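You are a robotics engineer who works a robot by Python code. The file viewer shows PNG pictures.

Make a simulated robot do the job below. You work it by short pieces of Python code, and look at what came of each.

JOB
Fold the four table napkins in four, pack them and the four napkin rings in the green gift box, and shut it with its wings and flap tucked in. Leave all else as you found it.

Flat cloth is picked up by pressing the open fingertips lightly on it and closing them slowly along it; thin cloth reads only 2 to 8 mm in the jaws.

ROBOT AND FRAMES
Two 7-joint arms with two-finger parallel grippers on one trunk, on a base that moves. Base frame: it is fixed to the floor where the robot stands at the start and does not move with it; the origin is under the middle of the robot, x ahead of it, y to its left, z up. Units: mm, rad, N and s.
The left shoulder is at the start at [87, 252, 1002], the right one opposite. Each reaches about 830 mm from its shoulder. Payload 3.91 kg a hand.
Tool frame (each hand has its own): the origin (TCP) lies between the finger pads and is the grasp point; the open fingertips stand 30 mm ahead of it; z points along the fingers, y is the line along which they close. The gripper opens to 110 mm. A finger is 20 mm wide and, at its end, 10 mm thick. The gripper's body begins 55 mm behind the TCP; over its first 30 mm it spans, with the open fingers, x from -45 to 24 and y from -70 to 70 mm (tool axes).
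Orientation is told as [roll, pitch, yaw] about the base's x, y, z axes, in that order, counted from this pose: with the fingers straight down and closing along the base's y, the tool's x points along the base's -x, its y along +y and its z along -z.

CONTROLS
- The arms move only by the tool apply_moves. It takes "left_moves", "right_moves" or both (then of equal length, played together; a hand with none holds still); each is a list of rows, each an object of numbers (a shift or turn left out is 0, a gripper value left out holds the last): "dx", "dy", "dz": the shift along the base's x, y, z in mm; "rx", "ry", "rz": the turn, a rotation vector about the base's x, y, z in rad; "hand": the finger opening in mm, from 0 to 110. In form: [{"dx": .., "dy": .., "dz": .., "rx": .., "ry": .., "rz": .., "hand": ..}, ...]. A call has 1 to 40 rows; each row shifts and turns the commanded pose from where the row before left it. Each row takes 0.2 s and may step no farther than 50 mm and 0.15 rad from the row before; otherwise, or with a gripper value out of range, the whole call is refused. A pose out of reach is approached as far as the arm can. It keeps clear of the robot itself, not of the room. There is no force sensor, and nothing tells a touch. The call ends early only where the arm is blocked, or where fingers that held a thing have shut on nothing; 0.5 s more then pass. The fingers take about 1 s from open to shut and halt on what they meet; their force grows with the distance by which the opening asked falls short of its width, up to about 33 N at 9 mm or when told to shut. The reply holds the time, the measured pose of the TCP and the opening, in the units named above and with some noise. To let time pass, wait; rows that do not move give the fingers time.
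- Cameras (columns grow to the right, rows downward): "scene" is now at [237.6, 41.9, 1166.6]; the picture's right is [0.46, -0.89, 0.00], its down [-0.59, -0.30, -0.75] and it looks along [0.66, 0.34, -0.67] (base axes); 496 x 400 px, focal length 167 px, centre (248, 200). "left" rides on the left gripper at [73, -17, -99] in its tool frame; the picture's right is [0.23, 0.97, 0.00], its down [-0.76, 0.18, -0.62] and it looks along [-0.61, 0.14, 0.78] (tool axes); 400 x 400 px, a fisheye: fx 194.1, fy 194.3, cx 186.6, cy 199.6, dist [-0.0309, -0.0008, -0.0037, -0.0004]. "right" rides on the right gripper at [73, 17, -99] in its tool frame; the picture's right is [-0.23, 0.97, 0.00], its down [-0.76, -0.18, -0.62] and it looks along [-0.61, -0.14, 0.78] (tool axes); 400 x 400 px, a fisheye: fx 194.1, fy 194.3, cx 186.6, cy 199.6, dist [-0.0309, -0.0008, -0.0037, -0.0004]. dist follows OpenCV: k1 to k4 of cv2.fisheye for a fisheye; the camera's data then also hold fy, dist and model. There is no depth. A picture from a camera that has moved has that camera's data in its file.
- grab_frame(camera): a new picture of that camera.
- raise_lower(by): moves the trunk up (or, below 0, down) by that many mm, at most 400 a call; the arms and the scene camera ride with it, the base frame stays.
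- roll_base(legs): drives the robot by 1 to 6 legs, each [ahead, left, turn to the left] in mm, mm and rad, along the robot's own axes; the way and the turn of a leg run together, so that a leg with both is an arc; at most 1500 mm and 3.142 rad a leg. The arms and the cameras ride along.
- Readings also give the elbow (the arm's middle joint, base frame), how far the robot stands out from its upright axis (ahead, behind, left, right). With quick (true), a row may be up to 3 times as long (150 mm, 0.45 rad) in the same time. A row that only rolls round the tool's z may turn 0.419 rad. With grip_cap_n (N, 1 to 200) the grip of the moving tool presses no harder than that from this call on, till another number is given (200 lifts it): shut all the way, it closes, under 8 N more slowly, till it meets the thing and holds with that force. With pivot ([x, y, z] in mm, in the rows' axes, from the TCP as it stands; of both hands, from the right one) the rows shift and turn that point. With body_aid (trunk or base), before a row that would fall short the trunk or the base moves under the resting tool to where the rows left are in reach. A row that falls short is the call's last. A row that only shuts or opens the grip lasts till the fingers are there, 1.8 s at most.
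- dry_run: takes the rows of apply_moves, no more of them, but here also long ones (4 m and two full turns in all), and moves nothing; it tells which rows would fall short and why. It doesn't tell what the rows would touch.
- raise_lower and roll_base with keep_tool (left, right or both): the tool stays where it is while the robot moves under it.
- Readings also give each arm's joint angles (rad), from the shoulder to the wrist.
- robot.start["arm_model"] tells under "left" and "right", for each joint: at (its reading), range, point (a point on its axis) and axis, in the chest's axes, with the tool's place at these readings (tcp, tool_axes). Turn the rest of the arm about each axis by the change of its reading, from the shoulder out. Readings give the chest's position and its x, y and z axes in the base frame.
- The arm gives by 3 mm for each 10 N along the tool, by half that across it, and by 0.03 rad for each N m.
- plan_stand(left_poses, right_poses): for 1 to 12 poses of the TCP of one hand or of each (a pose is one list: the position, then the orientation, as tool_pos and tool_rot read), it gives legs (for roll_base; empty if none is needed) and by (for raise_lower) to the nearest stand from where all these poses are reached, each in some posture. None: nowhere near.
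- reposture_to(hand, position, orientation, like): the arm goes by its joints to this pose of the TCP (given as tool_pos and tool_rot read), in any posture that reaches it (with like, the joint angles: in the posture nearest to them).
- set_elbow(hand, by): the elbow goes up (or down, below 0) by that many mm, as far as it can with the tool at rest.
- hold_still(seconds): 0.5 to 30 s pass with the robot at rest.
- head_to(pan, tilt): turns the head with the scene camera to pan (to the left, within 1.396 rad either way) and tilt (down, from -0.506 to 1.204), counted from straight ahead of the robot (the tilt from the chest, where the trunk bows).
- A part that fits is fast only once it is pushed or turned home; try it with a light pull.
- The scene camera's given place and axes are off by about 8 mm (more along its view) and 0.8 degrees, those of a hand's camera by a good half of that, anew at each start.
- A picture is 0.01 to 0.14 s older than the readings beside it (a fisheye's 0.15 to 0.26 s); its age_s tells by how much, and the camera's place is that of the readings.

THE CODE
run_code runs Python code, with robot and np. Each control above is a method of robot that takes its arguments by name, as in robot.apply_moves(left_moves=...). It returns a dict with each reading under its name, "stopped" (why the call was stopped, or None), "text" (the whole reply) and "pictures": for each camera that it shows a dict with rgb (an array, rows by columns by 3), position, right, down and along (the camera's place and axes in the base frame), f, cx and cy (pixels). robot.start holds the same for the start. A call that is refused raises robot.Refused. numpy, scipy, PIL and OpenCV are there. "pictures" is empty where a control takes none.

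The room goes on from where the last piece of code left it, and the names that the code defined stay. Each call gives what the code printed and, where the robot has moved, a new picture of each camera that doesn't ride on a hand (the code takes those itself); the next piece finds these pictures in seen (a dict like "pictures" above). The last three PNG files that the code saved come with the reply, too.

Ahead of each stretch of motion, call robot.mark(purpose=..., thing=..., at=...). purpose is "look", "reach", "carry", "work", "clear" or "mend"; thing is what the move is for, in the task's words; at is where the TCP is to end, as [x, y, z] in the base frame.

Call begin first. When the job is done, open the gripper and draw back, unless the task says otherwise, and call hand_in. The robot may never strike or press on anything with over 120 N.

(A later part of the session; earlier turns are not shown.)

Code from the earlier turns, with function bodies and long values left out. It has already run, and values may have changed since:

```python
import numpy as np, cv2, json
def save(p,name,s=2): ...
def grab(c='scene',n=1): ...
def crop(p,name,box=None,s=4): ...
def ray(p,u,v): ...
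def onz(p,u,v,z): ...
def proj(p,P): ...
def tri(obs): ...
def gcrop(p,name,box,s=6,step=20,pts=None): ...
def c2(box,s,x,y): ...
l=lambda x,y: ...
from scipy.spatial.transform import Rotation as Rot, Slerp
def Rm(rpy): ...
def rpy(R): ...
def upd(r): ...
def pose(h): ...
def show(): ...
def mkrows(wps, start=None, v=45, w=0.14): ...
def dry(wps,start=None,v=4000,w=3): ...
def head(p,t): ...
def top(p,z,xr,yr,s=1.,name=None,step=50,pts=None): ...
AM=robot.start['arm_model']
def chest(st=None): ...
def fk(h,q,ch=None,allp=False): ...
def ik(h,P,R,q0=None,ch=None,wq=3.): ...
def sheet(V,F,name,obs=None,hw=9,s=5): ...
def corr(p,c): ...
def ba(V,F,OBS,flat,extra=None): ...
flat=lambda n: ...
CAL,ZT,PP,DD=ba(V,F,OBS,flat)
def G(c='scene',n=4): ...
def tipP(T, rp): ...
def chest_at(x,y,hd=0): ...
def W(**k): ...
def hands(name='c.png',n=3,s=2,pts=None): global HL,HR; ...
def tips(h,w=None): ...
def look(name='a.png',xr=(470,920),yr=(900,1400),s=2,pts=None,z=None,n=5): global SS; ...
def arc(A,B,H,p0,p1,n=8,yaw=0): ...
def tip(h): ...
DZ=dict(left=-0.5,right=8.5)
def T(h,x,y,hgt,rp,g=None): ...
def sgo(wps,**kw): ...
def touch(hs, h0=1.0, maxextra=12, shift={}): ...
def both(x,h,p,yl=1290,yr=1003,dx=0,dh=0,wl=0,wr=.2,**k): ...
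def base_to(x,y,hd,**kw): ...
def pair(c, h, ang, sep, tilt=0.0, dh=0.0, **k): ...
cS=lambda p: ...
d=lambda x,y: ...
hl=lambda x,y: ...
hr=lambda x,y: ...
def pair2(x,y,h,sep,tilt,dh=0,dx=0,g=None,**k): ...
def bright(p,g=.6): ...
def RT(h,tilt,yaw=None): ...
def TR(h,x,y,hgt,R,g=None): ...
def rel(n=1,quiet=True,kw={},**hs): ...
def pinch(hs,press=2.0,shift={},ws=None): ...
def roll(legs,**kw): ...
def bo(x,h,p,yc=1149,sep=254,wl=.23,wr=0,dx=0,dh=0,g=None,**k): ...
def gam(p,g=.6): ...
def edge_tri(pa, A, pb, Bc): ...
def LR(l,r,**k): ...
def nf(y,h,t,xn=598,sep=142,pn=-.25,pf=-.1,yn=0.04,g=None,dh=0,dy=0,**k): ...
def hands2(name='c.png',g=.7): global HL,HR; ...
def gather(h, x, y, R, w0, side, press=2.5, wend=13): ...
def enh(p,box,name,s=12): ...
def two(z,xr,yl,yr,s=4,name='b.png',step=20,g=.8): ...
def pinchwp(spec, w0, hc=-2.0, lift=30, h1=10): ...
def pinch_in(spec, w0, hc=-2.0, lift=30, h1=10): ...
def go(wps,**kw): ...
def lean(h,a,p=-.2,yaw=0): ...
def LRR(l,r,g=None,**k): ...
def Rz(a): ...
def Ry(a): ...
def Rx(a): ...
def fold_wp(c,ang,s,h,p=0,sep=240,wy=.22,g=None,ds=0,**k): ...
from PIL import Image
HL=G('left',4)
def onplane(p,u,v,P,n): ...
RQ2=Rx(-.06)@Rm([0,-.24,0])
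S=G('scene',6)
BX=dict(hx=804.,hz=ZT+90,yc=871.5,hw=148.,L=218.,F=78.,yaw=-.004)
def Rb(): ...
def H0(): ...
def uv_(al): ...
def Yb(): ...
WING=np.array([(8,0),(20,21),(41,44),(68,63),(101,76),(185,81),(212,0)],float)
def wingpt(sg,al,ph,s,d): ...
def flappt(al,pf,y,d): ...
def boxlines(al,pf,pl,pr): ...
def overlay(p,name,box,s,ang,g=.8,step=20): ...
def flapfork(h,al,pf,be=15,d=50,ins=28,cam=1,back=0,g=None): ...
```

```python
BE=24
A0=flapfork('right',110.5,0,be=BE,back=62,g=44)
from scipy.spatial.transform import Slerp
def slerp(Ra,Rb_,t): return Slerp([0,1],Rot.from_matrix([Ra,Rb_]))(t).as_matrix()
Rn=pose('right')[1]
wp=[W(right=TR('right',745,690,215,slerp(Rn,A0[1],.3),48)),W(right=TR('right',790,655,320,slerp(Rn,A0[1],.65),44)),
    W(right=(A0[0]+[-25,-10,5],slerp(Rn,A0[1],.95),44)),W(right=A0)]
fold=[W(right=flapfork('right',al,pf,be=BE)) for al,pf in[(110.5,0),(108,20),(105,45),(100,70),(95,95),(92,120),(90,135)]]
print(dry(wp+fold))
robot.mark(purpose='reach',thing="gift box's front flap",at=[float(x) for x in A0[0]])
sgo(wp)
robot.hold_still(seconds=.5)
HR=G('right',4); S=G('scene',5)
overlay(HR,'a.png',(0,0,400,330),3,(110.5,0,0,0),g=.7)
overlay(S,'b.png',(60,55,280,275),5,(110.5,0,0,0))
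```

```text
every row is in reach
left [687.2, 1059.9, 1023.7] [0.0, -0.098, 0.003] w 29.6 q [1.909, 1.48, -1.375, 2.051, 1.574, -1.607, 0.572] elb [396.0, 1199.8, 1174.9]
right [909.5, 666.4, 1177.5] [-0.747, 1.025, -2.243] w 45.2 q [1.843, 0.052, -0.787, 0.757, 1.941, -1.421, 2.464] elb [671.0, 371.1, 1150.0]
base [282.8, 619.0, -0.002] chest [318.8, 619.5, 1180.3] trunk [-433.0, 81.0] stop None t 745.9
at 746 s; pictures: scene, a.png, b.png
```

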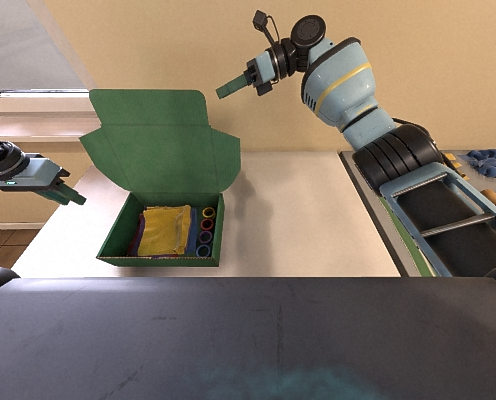

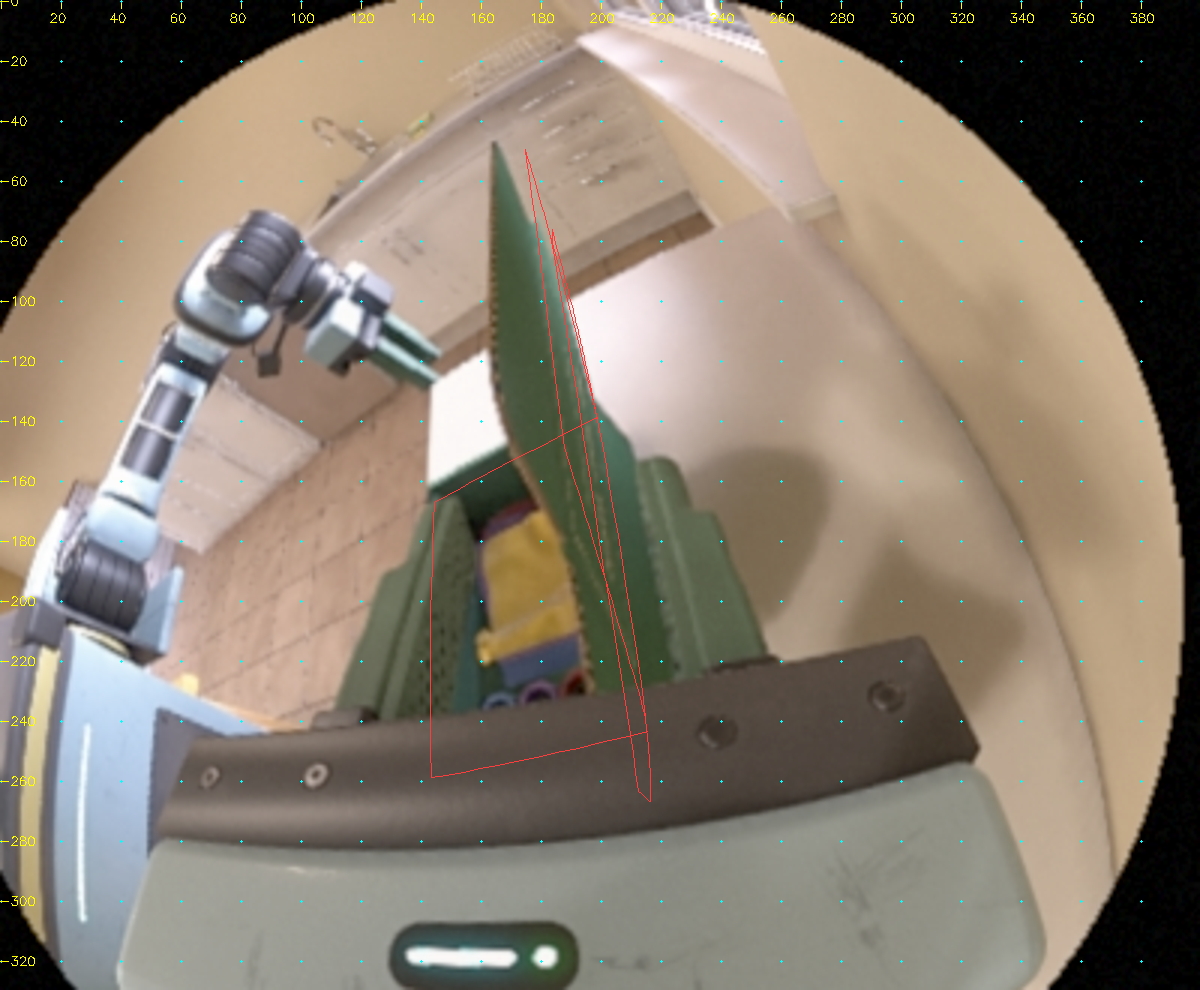

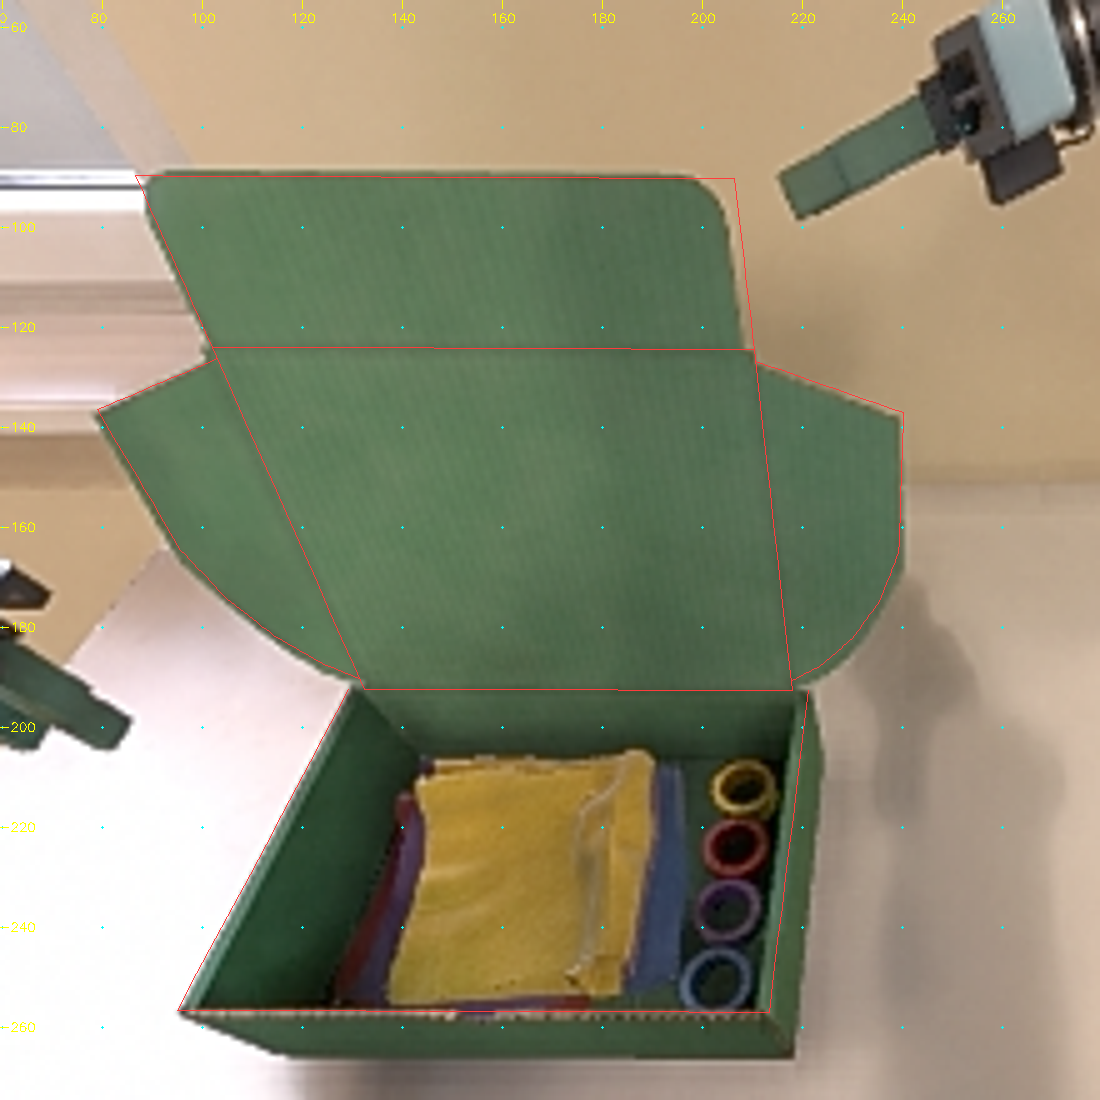

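```python
gcrop(gam(HR,.6),'a.png',(130,30,250,240),s=6,step=10)
for nm,a,b in [('topL',(164,47),(90.5,90)),('topR',(164,122),(198,89.8)),('sideR',(170,148),(205,99)),('creaseR',(189,194),(208.5,124.5))]:
    X,e=tri([(HR,*a),(S,*b)]); print(nm,np.round(X-[0,0,ZT],1),e)
```

```text
topL [ 895.7 1000.5  380.2] [array([1.9, 3.4]), array([-3.3, -4.2])]
topR [895.1 745.2 379.7] [array([3.3, 8. ]), array([-2.6, -3.3])]
sideR [886.9 731.  361.1] [array([2.5, 7.1]), array([-2.5, -2.4])]
creaseR [866.4 723.8 300.7] [array([-0.4, -1.2]), array([0.5, 0.3])]
at 746 s; pictures: a.png
```

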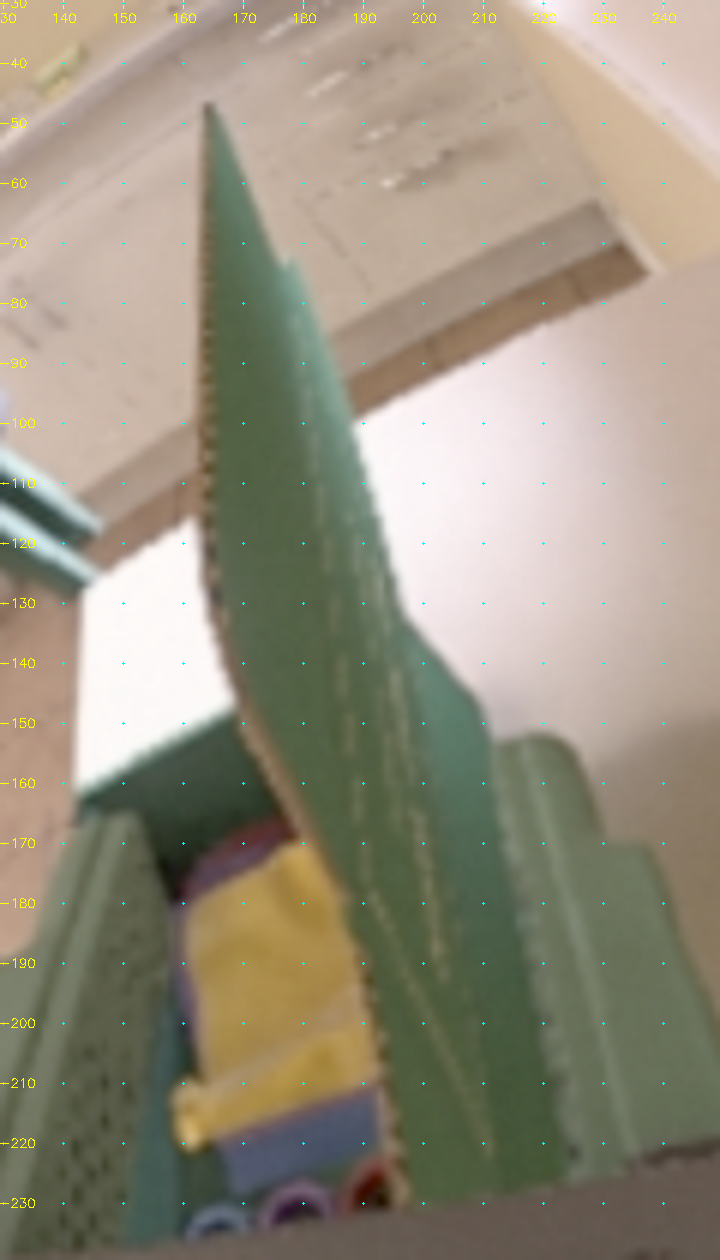

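```python
P_,R_=pose('right')
for nm,uv,y in [('top',(164,122),745),('side1',(171,150),728),('side2',(180,167),727),('crease',(188,180),727),('wingfront',(192,200),690),('lidedge',(210,220),724),('topL',(164,47),1005),('creaseL',(176.5,73.5),1017)]:
    X=onplane(HR,*uv,[0,y,0],[0,1,0]); print(nm,np.round(X-[0,0,ZT],1),'tool',np.round(R_.T@(X-P_),1))
print('model',np.round(flappt(110.5,0,-144,0)-[0,0,ZT]),np.round(flappt(110.5,0,-144,78)-[0,0,ZT]))
print('rimFL',np.round(onplane(HR,142.5,161,[0,1030,0],[0,1,0])-[0,0,ZT]))
print('tips',[np.round(onplane(HR,*uv,P_+30*R_[:,2],R_[:,2])-P_)@R_ for uv in[(152,164),(213,153)]])
```

```text
top [898.8 745.  389.6] tool [ 34.6 -12.8  70.6]
side1 [891.9 728.  370.5] tool [  9.2 -12.5  63.3]
side2 [884.6 727.  345.5] tool [-14.9 -10.4  72.9]
crease [878.2 727.  320.4] tool [-38.5  -7.5  83.4]
wingfront [890.4 690.  339.2] tool [-33.5  -2.7  40.7]
lidedge [845.5 724.  200.1] tool [-153.1    4.2  131.1]
topL [ 896.7 1005.   388.1] tool [138.3 -14.8 309. ]
creaseL [ 877.1 1017.   314.6] tool [ 74.   -7.3 350.8]
model [880. 727. 294.] [907. 727. 367.]
rimFL [ 603. 1030.  119.]
tips [array([ 15.56867983, -23.2627818 ,  30.2234874 ]), array([14.53207531, 22.97214985, 29.71698367])]
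at 746 s; pictures: none, as the robot has not moved
```

```python
t_=tip('right'); pts=[t_+a*R_[:,0]+b*R_[:,1]-c_*R_[:,2] for a in(-10,10) for b in(-32,) for c_ in(0,70)]
gcrop(gam(S,.8),'a.png',(185,20,325,140),s=8,step=10,pts=pts)
HL=G('left',4)
overlay(HL,'b.png',(0,0,300,300),3.5,(108.7,2,0,0),g=.7)
```

```text
at 746 s; pictures: a.png, b.png
```

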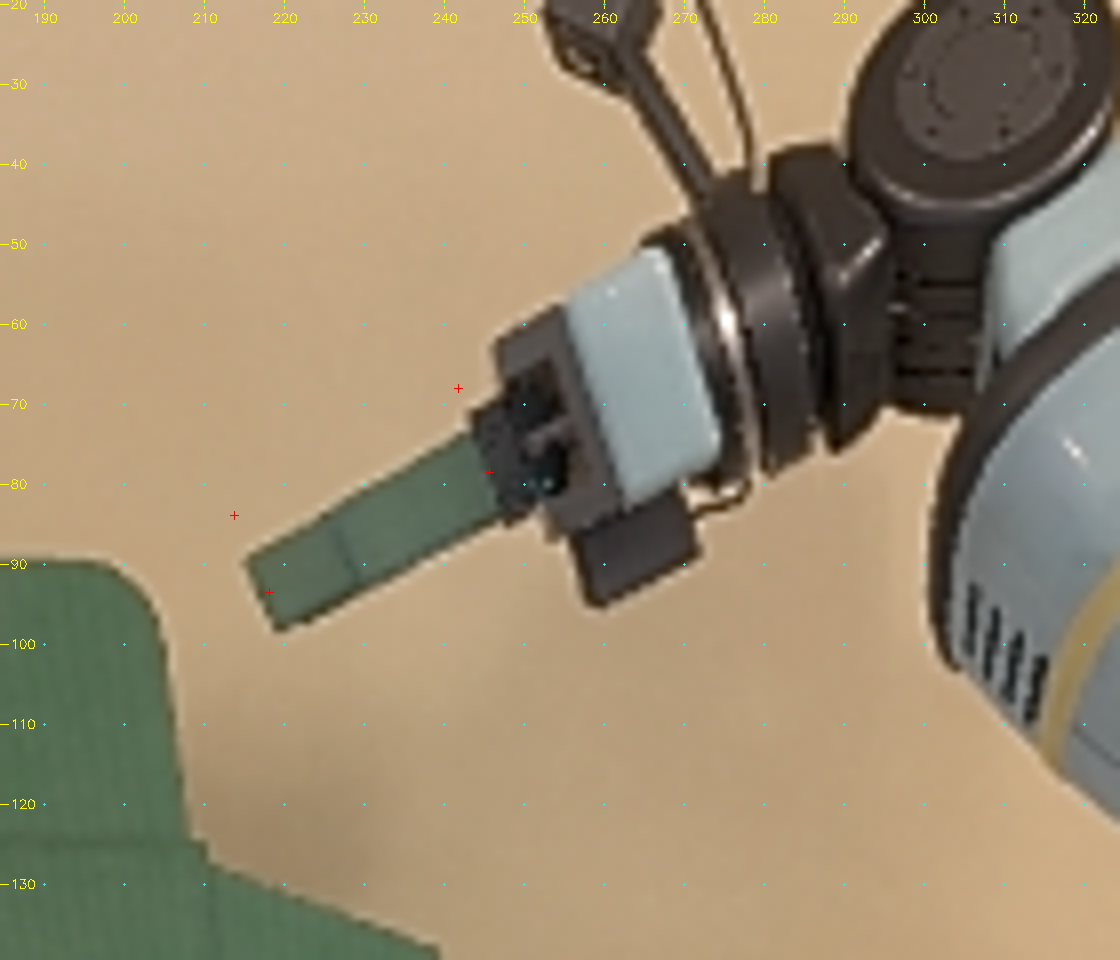

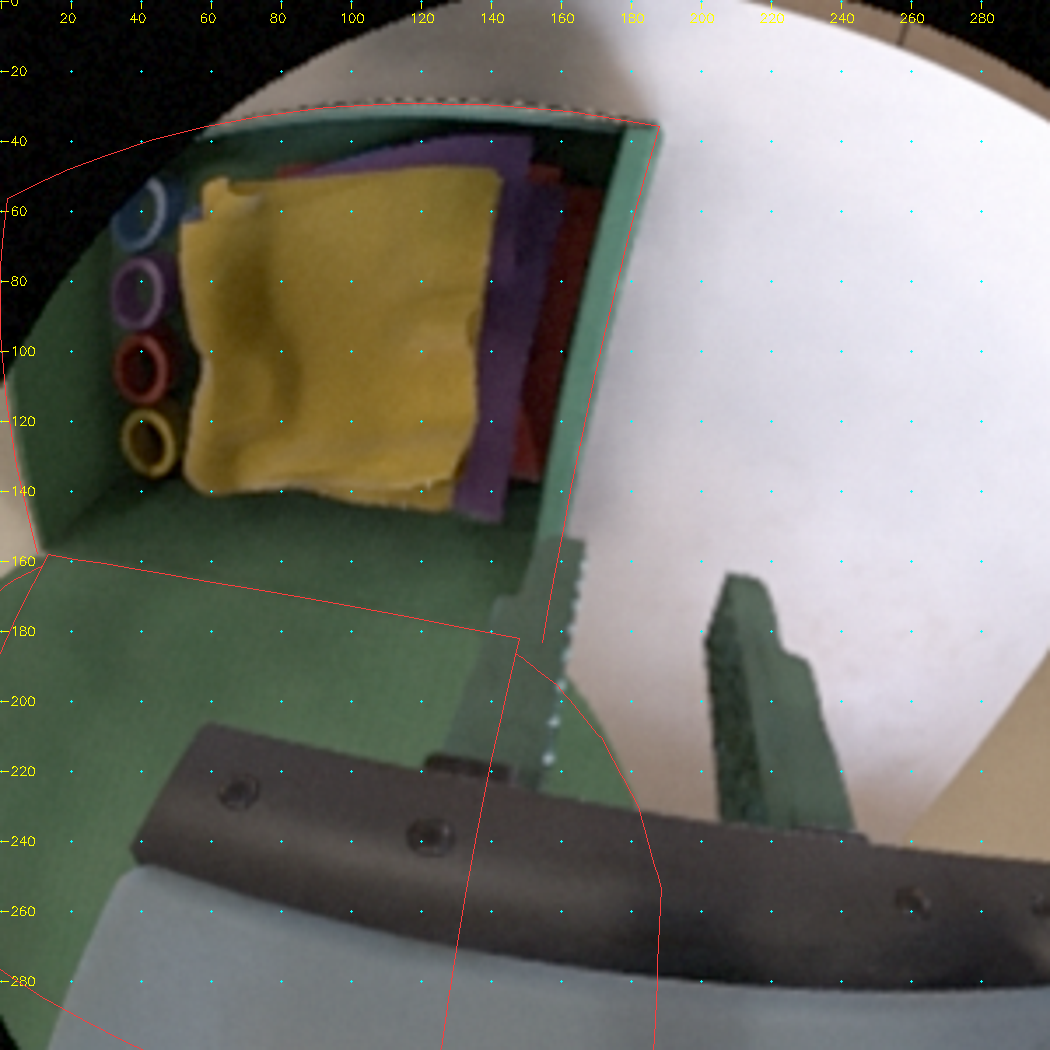

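```python
def FF(al,pf,back=0,g=None,be=BE,dz=6.5,d=50):
    P,R,g=flapfork('right',al,pf,be=be,back=back,g=g,d=d); return (P+[0,0,dz],R,g)
a=FF(109,2.4); print('tool-y of the target',np.round(R_.T@(a[0]+30*a[1][:,2]-P_),1))
robot.mark(purpose='reach',thing="gift box's front flap",at=[float(x) for x in a[0]])
sgo([W(right=FF(109,2.4,back=38,g=36),v=25),W(right=FF(109,2.4,g=30),v=22)],quiet=True)
rel(1,right=(0,0,0,0,0,0,3))
robot.hold_still(seconds=.5)
show()
HR=G('right',3); S=G('scene',3)
overlay(HR,'a.png',(60,0,330,300),3,(109,2.4,0,0),g=.7)
overlay(S,'b.png',(60,40,300,275),5,(109,2.4,0,0))
```

```text
tool-y of the target [  7.8 -11.4  89.3]
left [687.1, 1059.8, 1023.6] [0.0, -0.098, 0.003] w 29.6 q [1.909, 1.48, -1.375, 2.051, 1.574, -1.607, 0.572] elb [396.0, 1199.8, 1174.9]
right [891.4, 722.9, 1164.0] [-0.63, 1.065, -2.143] w 2.7 q [1.798, -0.01, -0.815, 0.853, 1.866, -1.297, 2.487] elb [667.6, 393.0, 1134.0]
base [282.7, 618.9, -0.002] chest [318.7, 619.3, 1180.3] trunk [-433.0, 81.0] stop None t 749.3
at 750 s; pictures: scene, a.png, b.png
```

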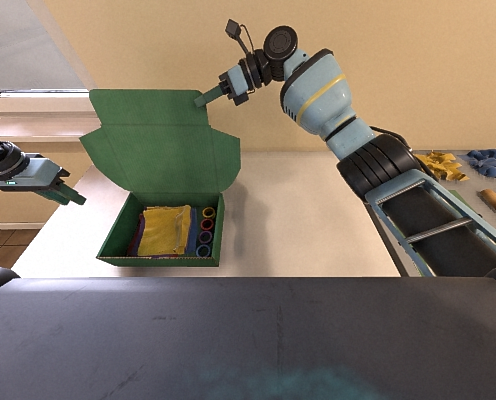

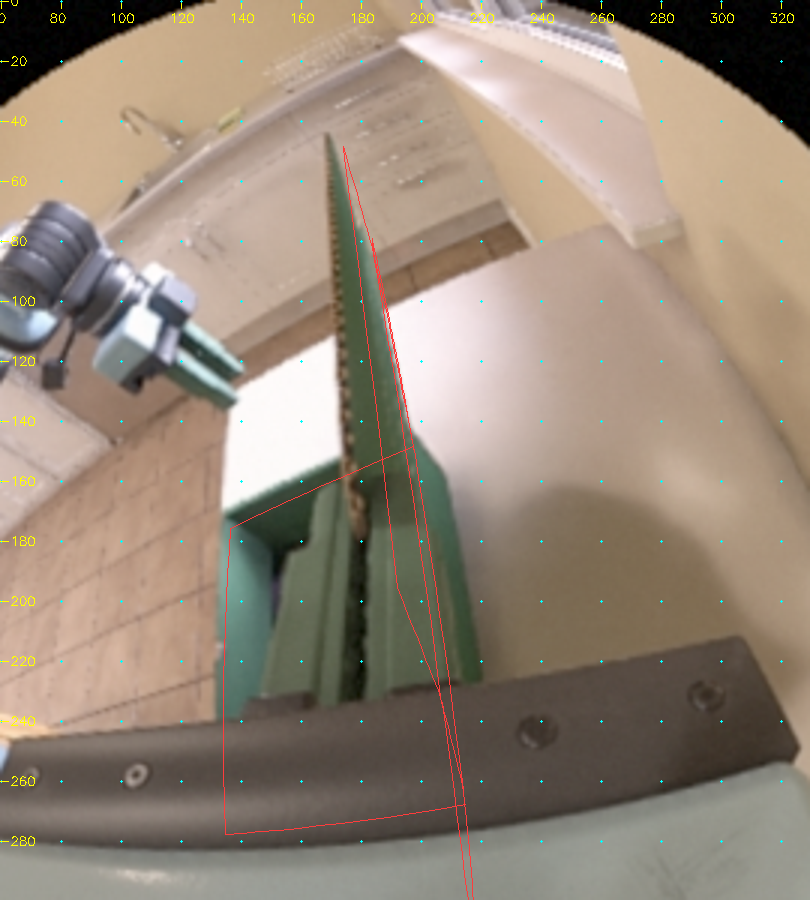

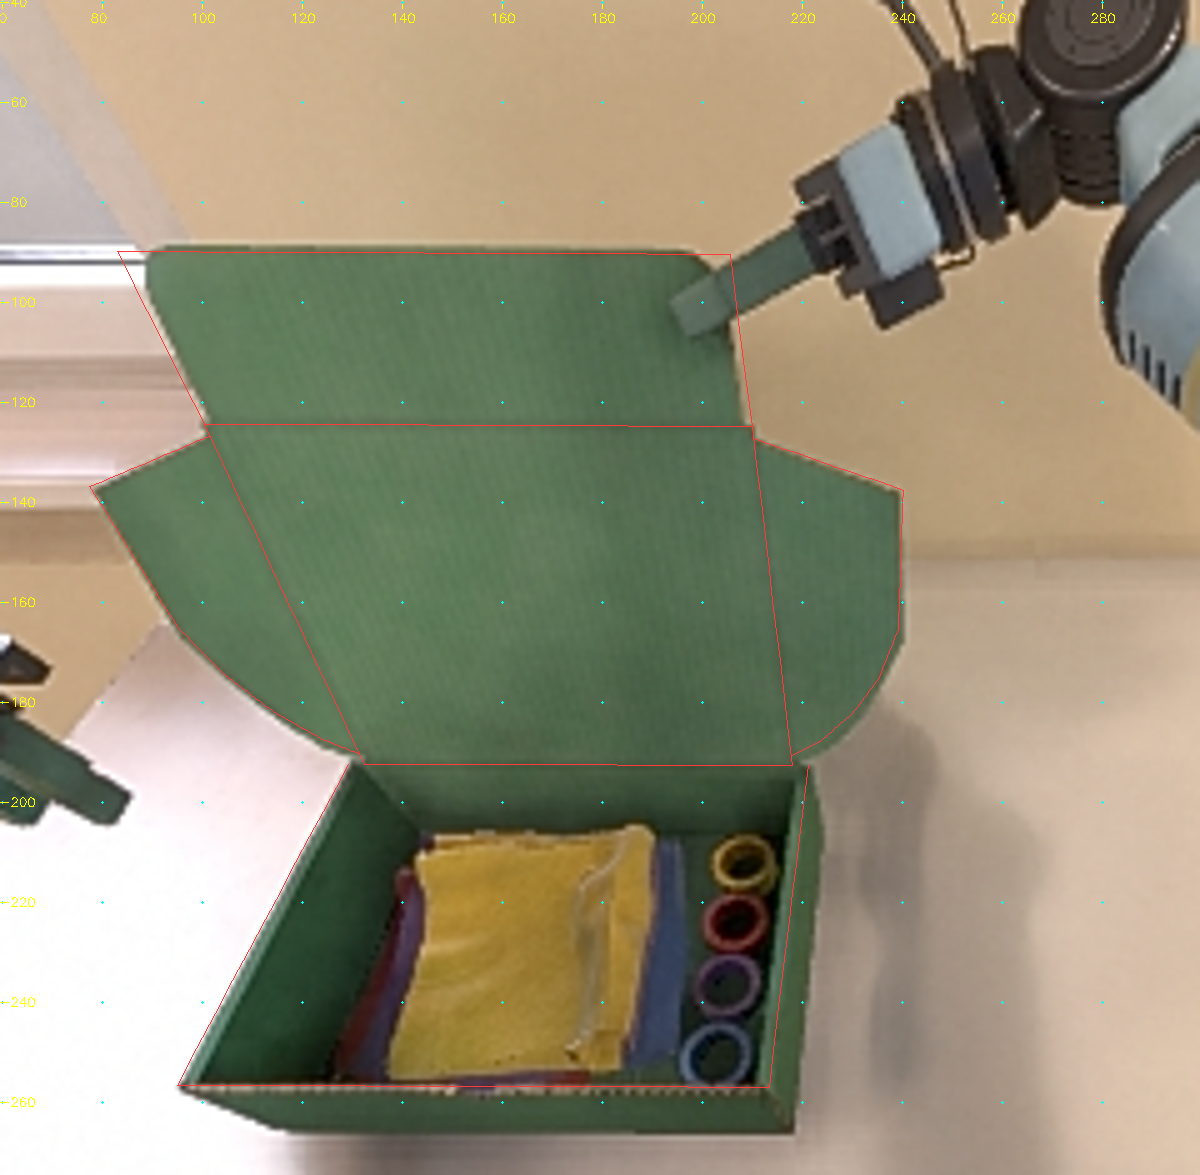

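```python
def AL(pf): return 109-(pf-2.4)*20/130
robot.mark(purpose='work',thing="gift box's front flap (crease it)",at=[float(x) for x in FF(AL(120),120)[0]])
sgo([W(right=FF(AL(pf),pf,dz=6.5-pf*.04)) for pf in np.arange(9.4,73,7)],quiet=True)
robot.hold_still(seconds=.5)
show()
HR=G('right',3); S=G('scene',3)
overlay(HR,'a.png',(0,0,400,300),3,(AL(72.4),72.4,0,0),g=.7)
overlay(S,'b.png',(20,40,300,275),4,(AL(72.4),72.4,0,0))
```

```text
left [686.7, 1059.7, 1023.8] [0.0, -0.098, 0.003] w 29.6 q [1.906, 1.48, -1.377, 2.051, 1.573, -1.604, 0.571] elb [396.1, 1200.1, 1176.1]
right [776.3, 723.0, 1141.5] [1.382, 0.41, -0.459] w 4.2 q [1.499, 0.339, -1.031, 1.939, 0.911, -0.682, 2.288] elb [631.1, 280.8, 1040.9]
base [282.7, 618.9, -0.002] chest [317.8, 618.9, 1181.5] trunk [-433.0, 81.0] stop None t 754.3
at 755 s; pictures: scene, a.png, b.png
```

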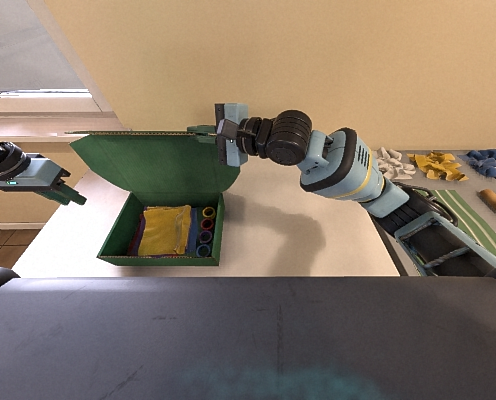

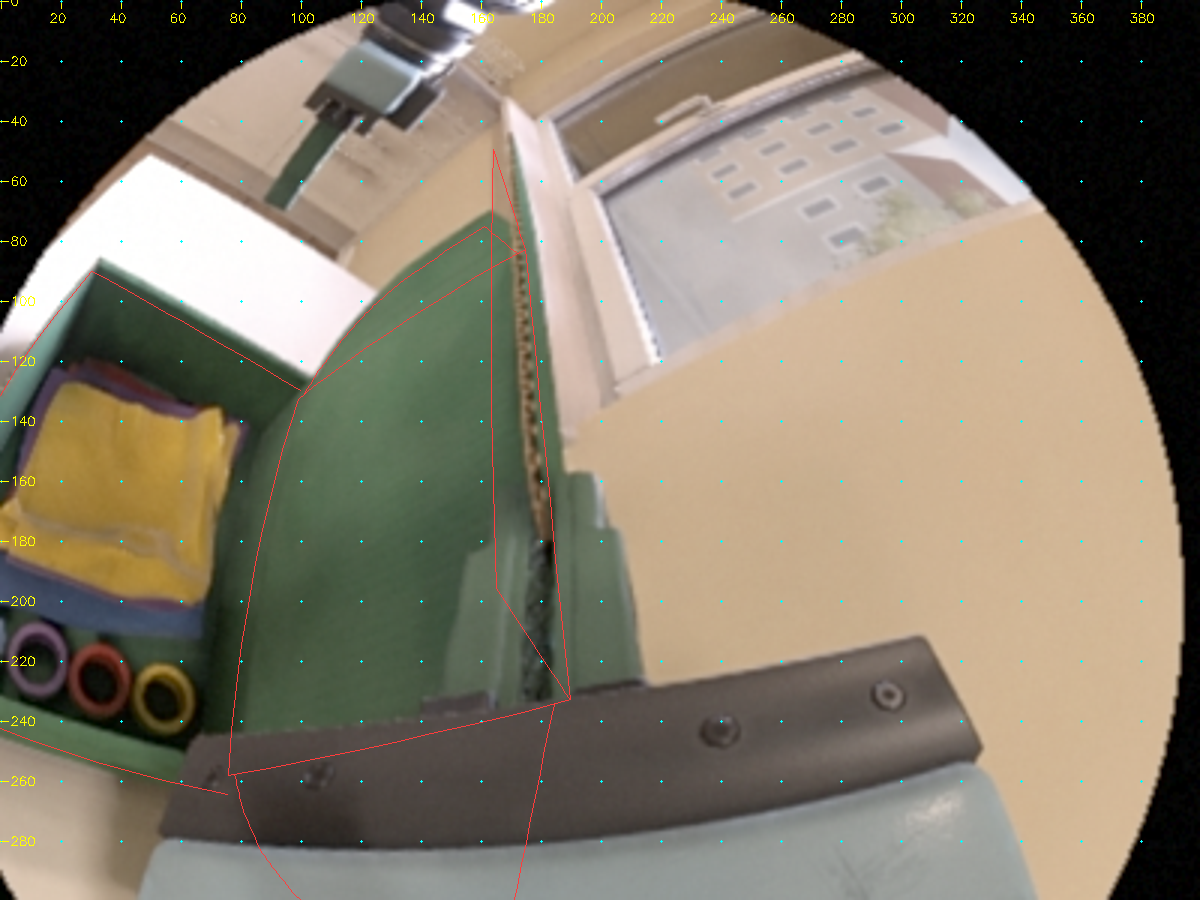

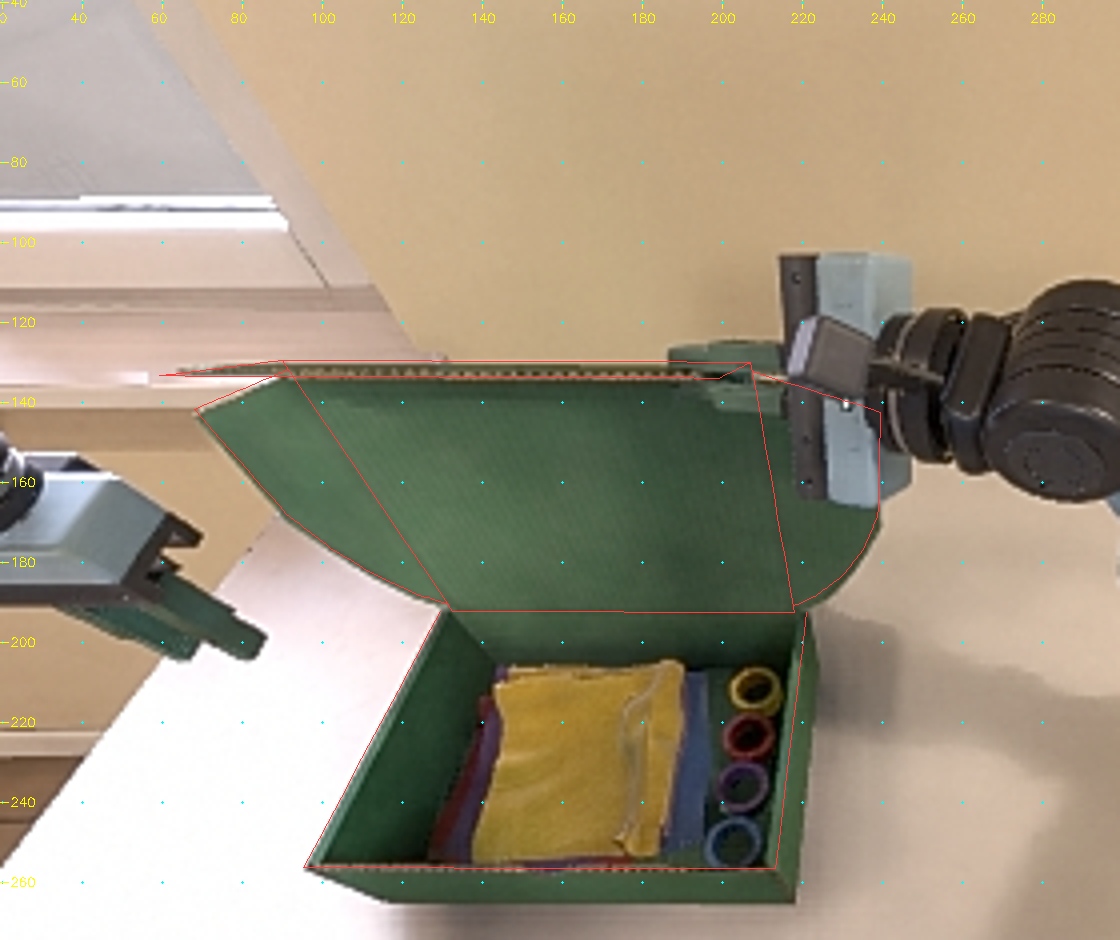

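```python
def AL2(pf): return AL(72.4)-(pf-72.4)*18/56
sgo([W(right=FF(AL2(pf),pf,dz=max(6.5-pf*.04,2))) for pf in np.arange(79.4,129,7)],quiet=True)
robot.hold_still(seconds=.5)
show()
HR=G('right',3); S=G('scene',3)
overlay(HR,'a.png',(0,0,400,300),3,(AL2(128.4),128.4,0,0),g=.7)
overlay(S,'b.png',(20,60,320,275),4,(AL2(128.4),128.4,0,0))
```

```text
left [686.7, 1059.6, 1023.9] [0.0, -0.098, 0.003] w 29.6 q [1.908, 1.48, -1.375, 2.051, 1.573, -1.607, 0.572] elb [396.2, 1200.0, 1175.1]
right [721.8, 722.8, 1064.6] [2.002, -0.747, -0.591] w 3.8 q [1.112, 0.372, -1.115, 1.927, -0.019, 0.038, 1.634] elb [556.3, 271.1, 939.1]
base [282.7, 618.9, -0.002] chest [318.2, 618.7, 1180.8] trunk [-433.0, 81.0] stop None t 758.4
at 759 s; pictures: scene, a.png, b.png
```

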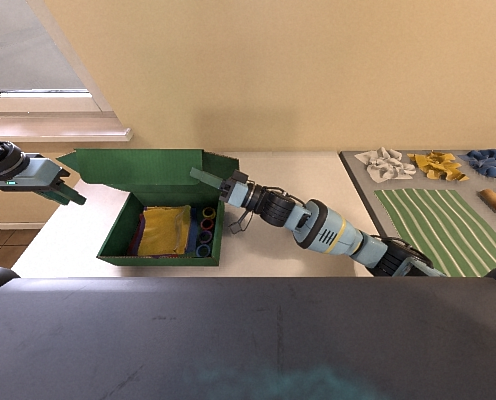

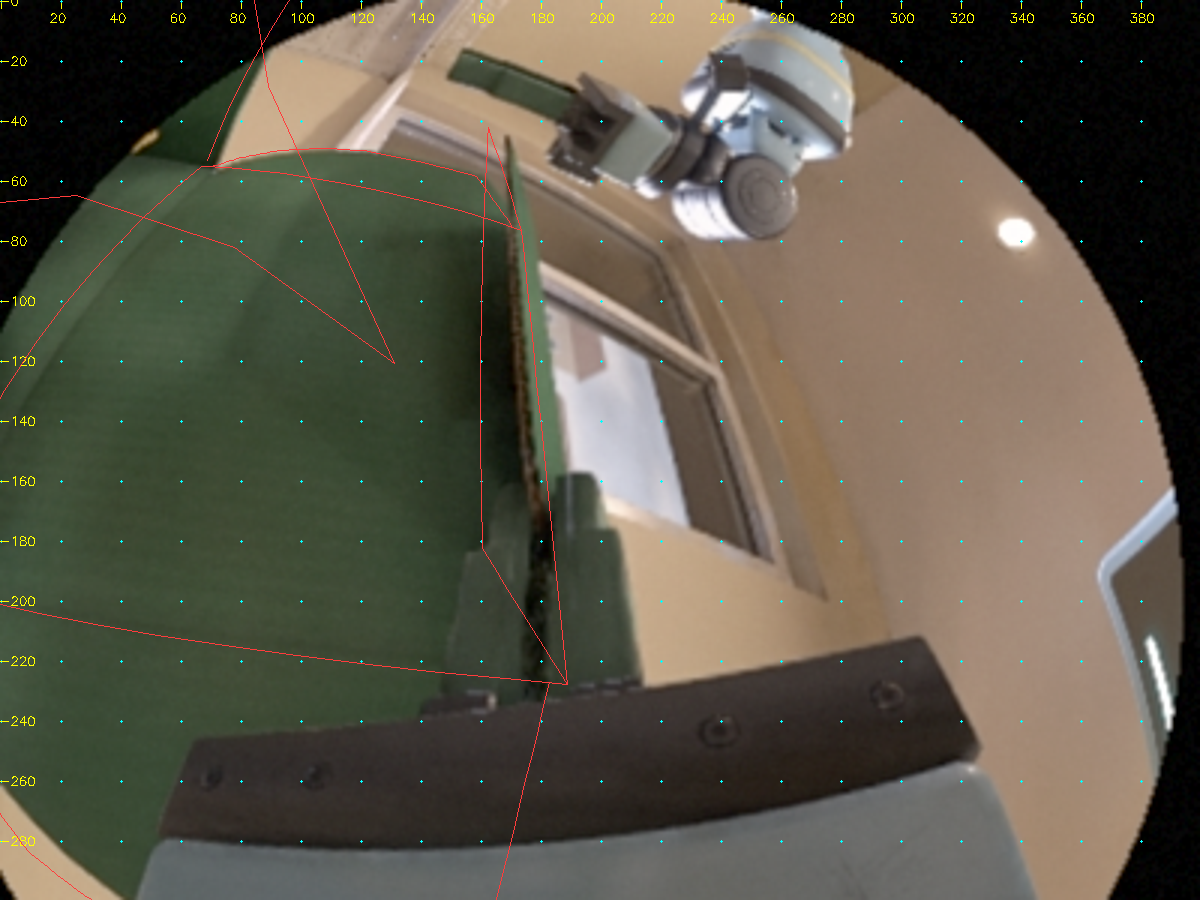

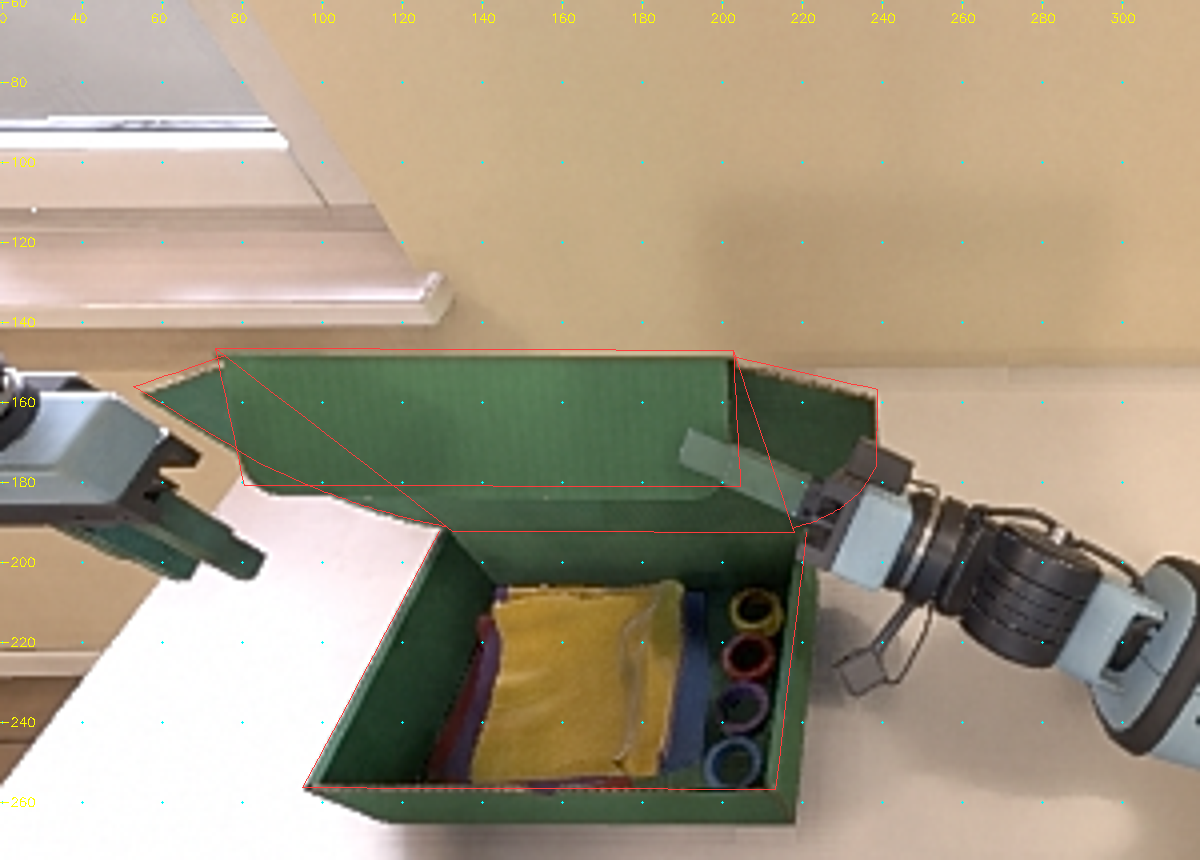

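```python
robot.mark(purpose='clear',thing="gift box's front flap",at=[float(x) for x in FF(82,112,back=60)[0]])
sgo([W(right=FF(81,120,dz=2,g=30)),W(right=FF(82,112,dz=2,g=54))],quiet=True)
robot.hold_still(seconds=.8)
show()
HR=G('right',3); S=G('scene',3)
overlay(HR,'a.png',(0,0,400,300),3,(85,100,0,0),g=.7)
overlay(S,'b.png',(20,60,320,275),4,(85,100,0,0))
```

```text
left [686.8, 1059.5, 1024.4] [-0.004, -0.099, 0.002] w 29.6 q [1.909, 1.482, -1.375, 2.051, 1.576, -1.606, 0.571] elb [396.2, 1200.0, 1175.1]
right [718.2, 722.8, 1078.5] [1.798, -0.475, -0.48] w 54.0 q [1.159, 0.386, -1.126, 2.044, 0.094, -0.222, 1.852] elb [565.0, 267.1, 950.0]
base [282.8, 618.9, -0.002] chest [318.4, 618.7, 1181.1] trunk [-433.0, 81.0] stop None t 760.1
at 761 s; pictures: scene, a.png, b.png
```

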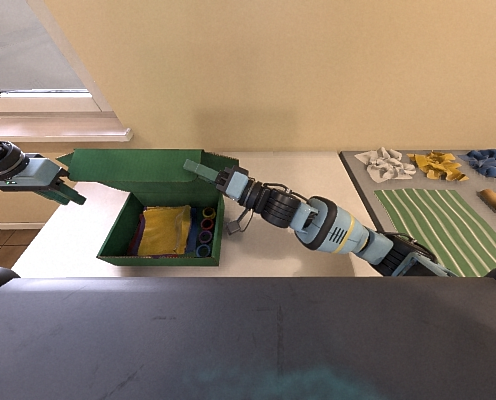

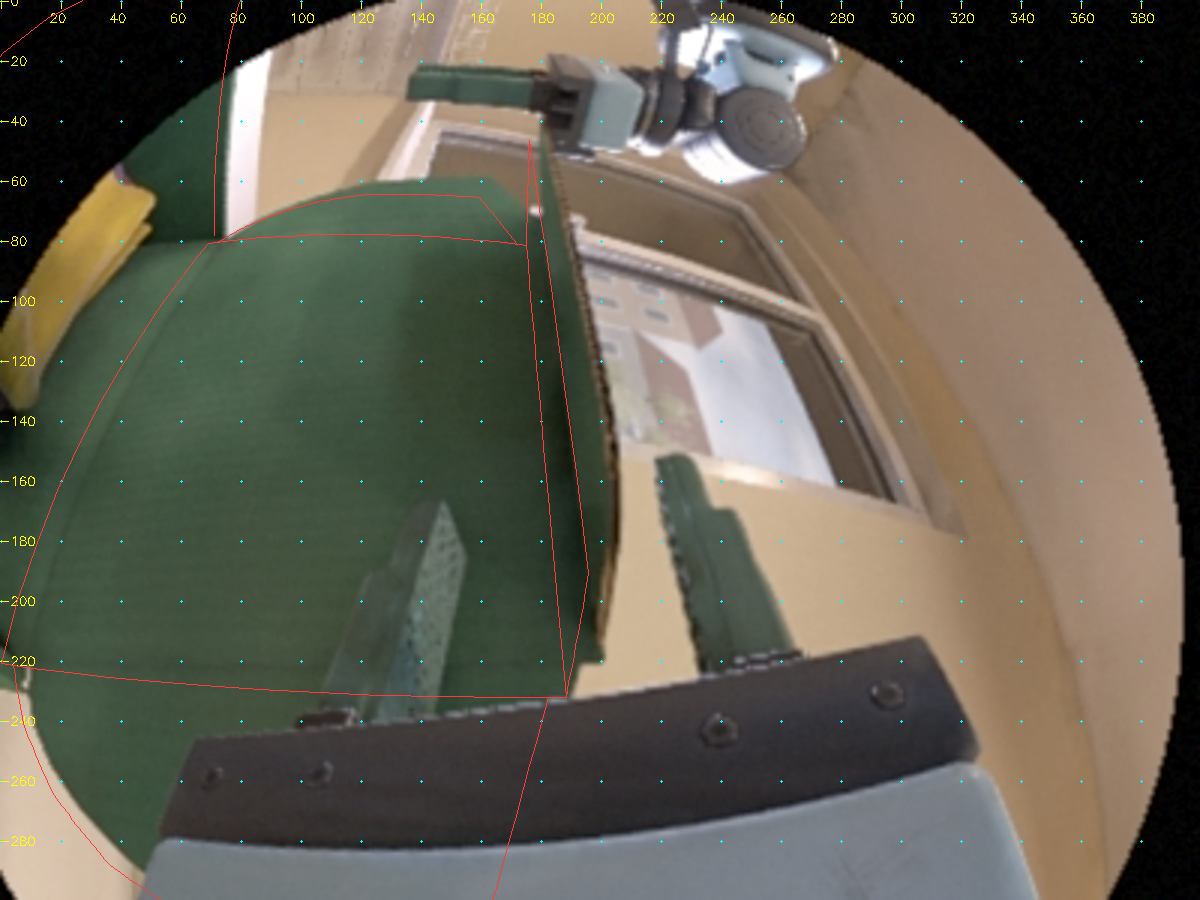

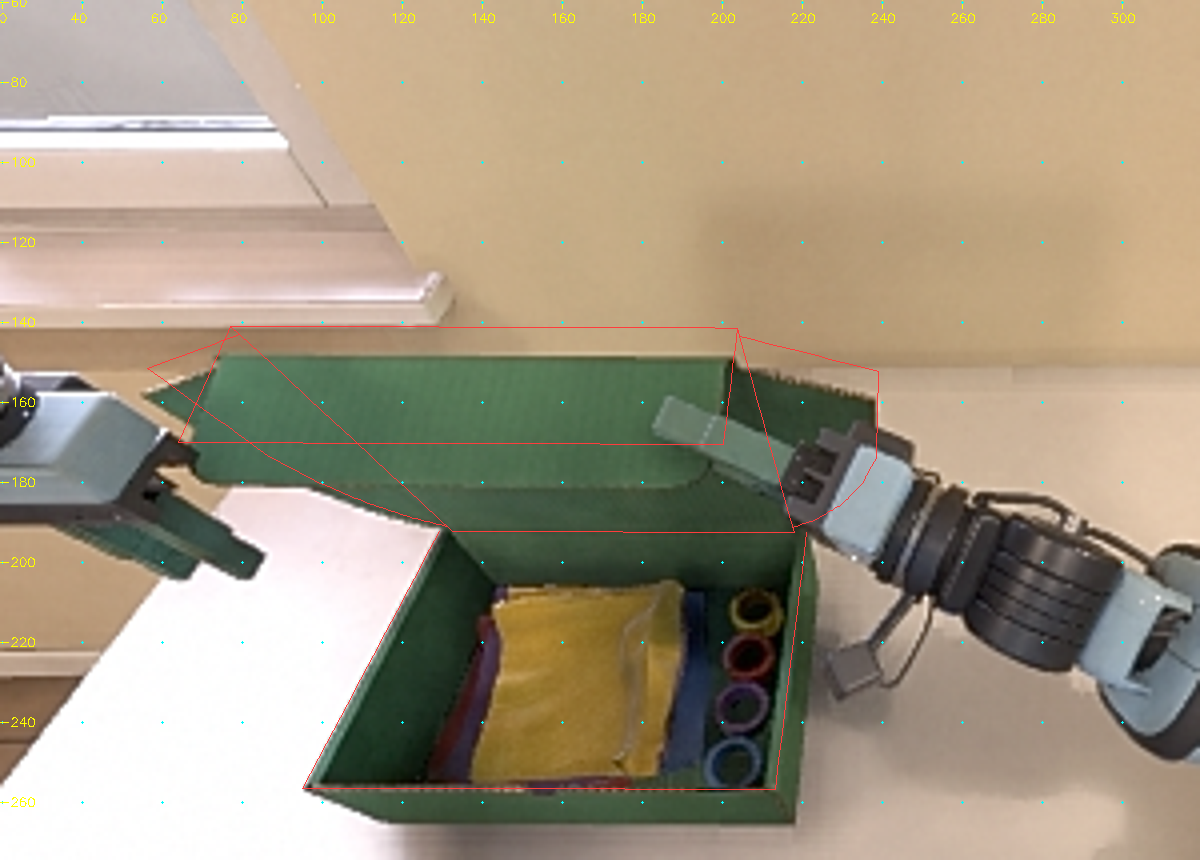

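```python
for nm,uv,y in [('creaseL',(73.5,148.7),1016),('freeL',(66.5,180),1016),('creaseR',(201,149),727),('freeR',(197.5,181.5),727)]:
    print(nm,np.round(onplane(S,*uv,[0,y,0],[0,1,0])-[0,0,ZT],1))
for al in(76,78,80):
    print(al,np.round(proj(S,np.array([flappt(al,0,0,0)])),1),[ (pf,np.round(proj(S,np.array([flappt(al,pf,144,78)]))[0],1)) for pf in(100,110,120)])
P_,R_=pose('right')
for nm,uv,y in [('free',(206,160),742),('side',(202,200),727),('crease',(200,219),727),('farfree',(182,44),1002),('farcrease',(178,70),1017)]:
    X=onplane(HR,*uv,[0,y,0],[0,1,0]); print(nm,np.round(X-[0,0,ZT],1),'tool',np.round(R_.T@(X-P_),1))
HL=G('left',3)
overlay(HL,'a.png',(0,0,400,330),3,(78,108,0,0),g=.7)
overlay(S,'b.png',(20,60,320,275),4,(78,108,0,0))
```

```text
creaseL [ 761.2 1016.   304.1]
freeL [ 693.7 1016.   273.5]
creaseR [760.3 727.  304.5]
freeR [682.6 727.  281.2]
76 [[136.2 152.6]] [(100, array([ 64.2, 185.7])), (110, array([ 70.9, 186.9])), (120, array([ 77.1, 187.1]))]
78 [[137.1 149.8]] [(100, array([ 64.3, 182.2])), (110, array([ 71. , 183.7])), (120, array([ 77.2, 184.2]))]
80 [[138.  147.2]] [(100, array([ 64.6, 178.7])), (110, array([ 71.2, 180.6])), (120, array([ 77.4, 181.3]))]
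free [700.3 742.  292.7] tool [17.7 17.2 13. ]
side [725.3 727.  298. ] tool [-10.6   9.2   9.3]
crease [759.1 727.  309.8] tool [-42.6   2.6  23.8]
farfree [ 698.3 1002.   293.2] tool [125.8  20.1 249.4]
farcrease [ 757.8 1017.   304.9] tool [ 79.7   0.7 286.8]
at 761 s; pictures: a.png, b.png
```

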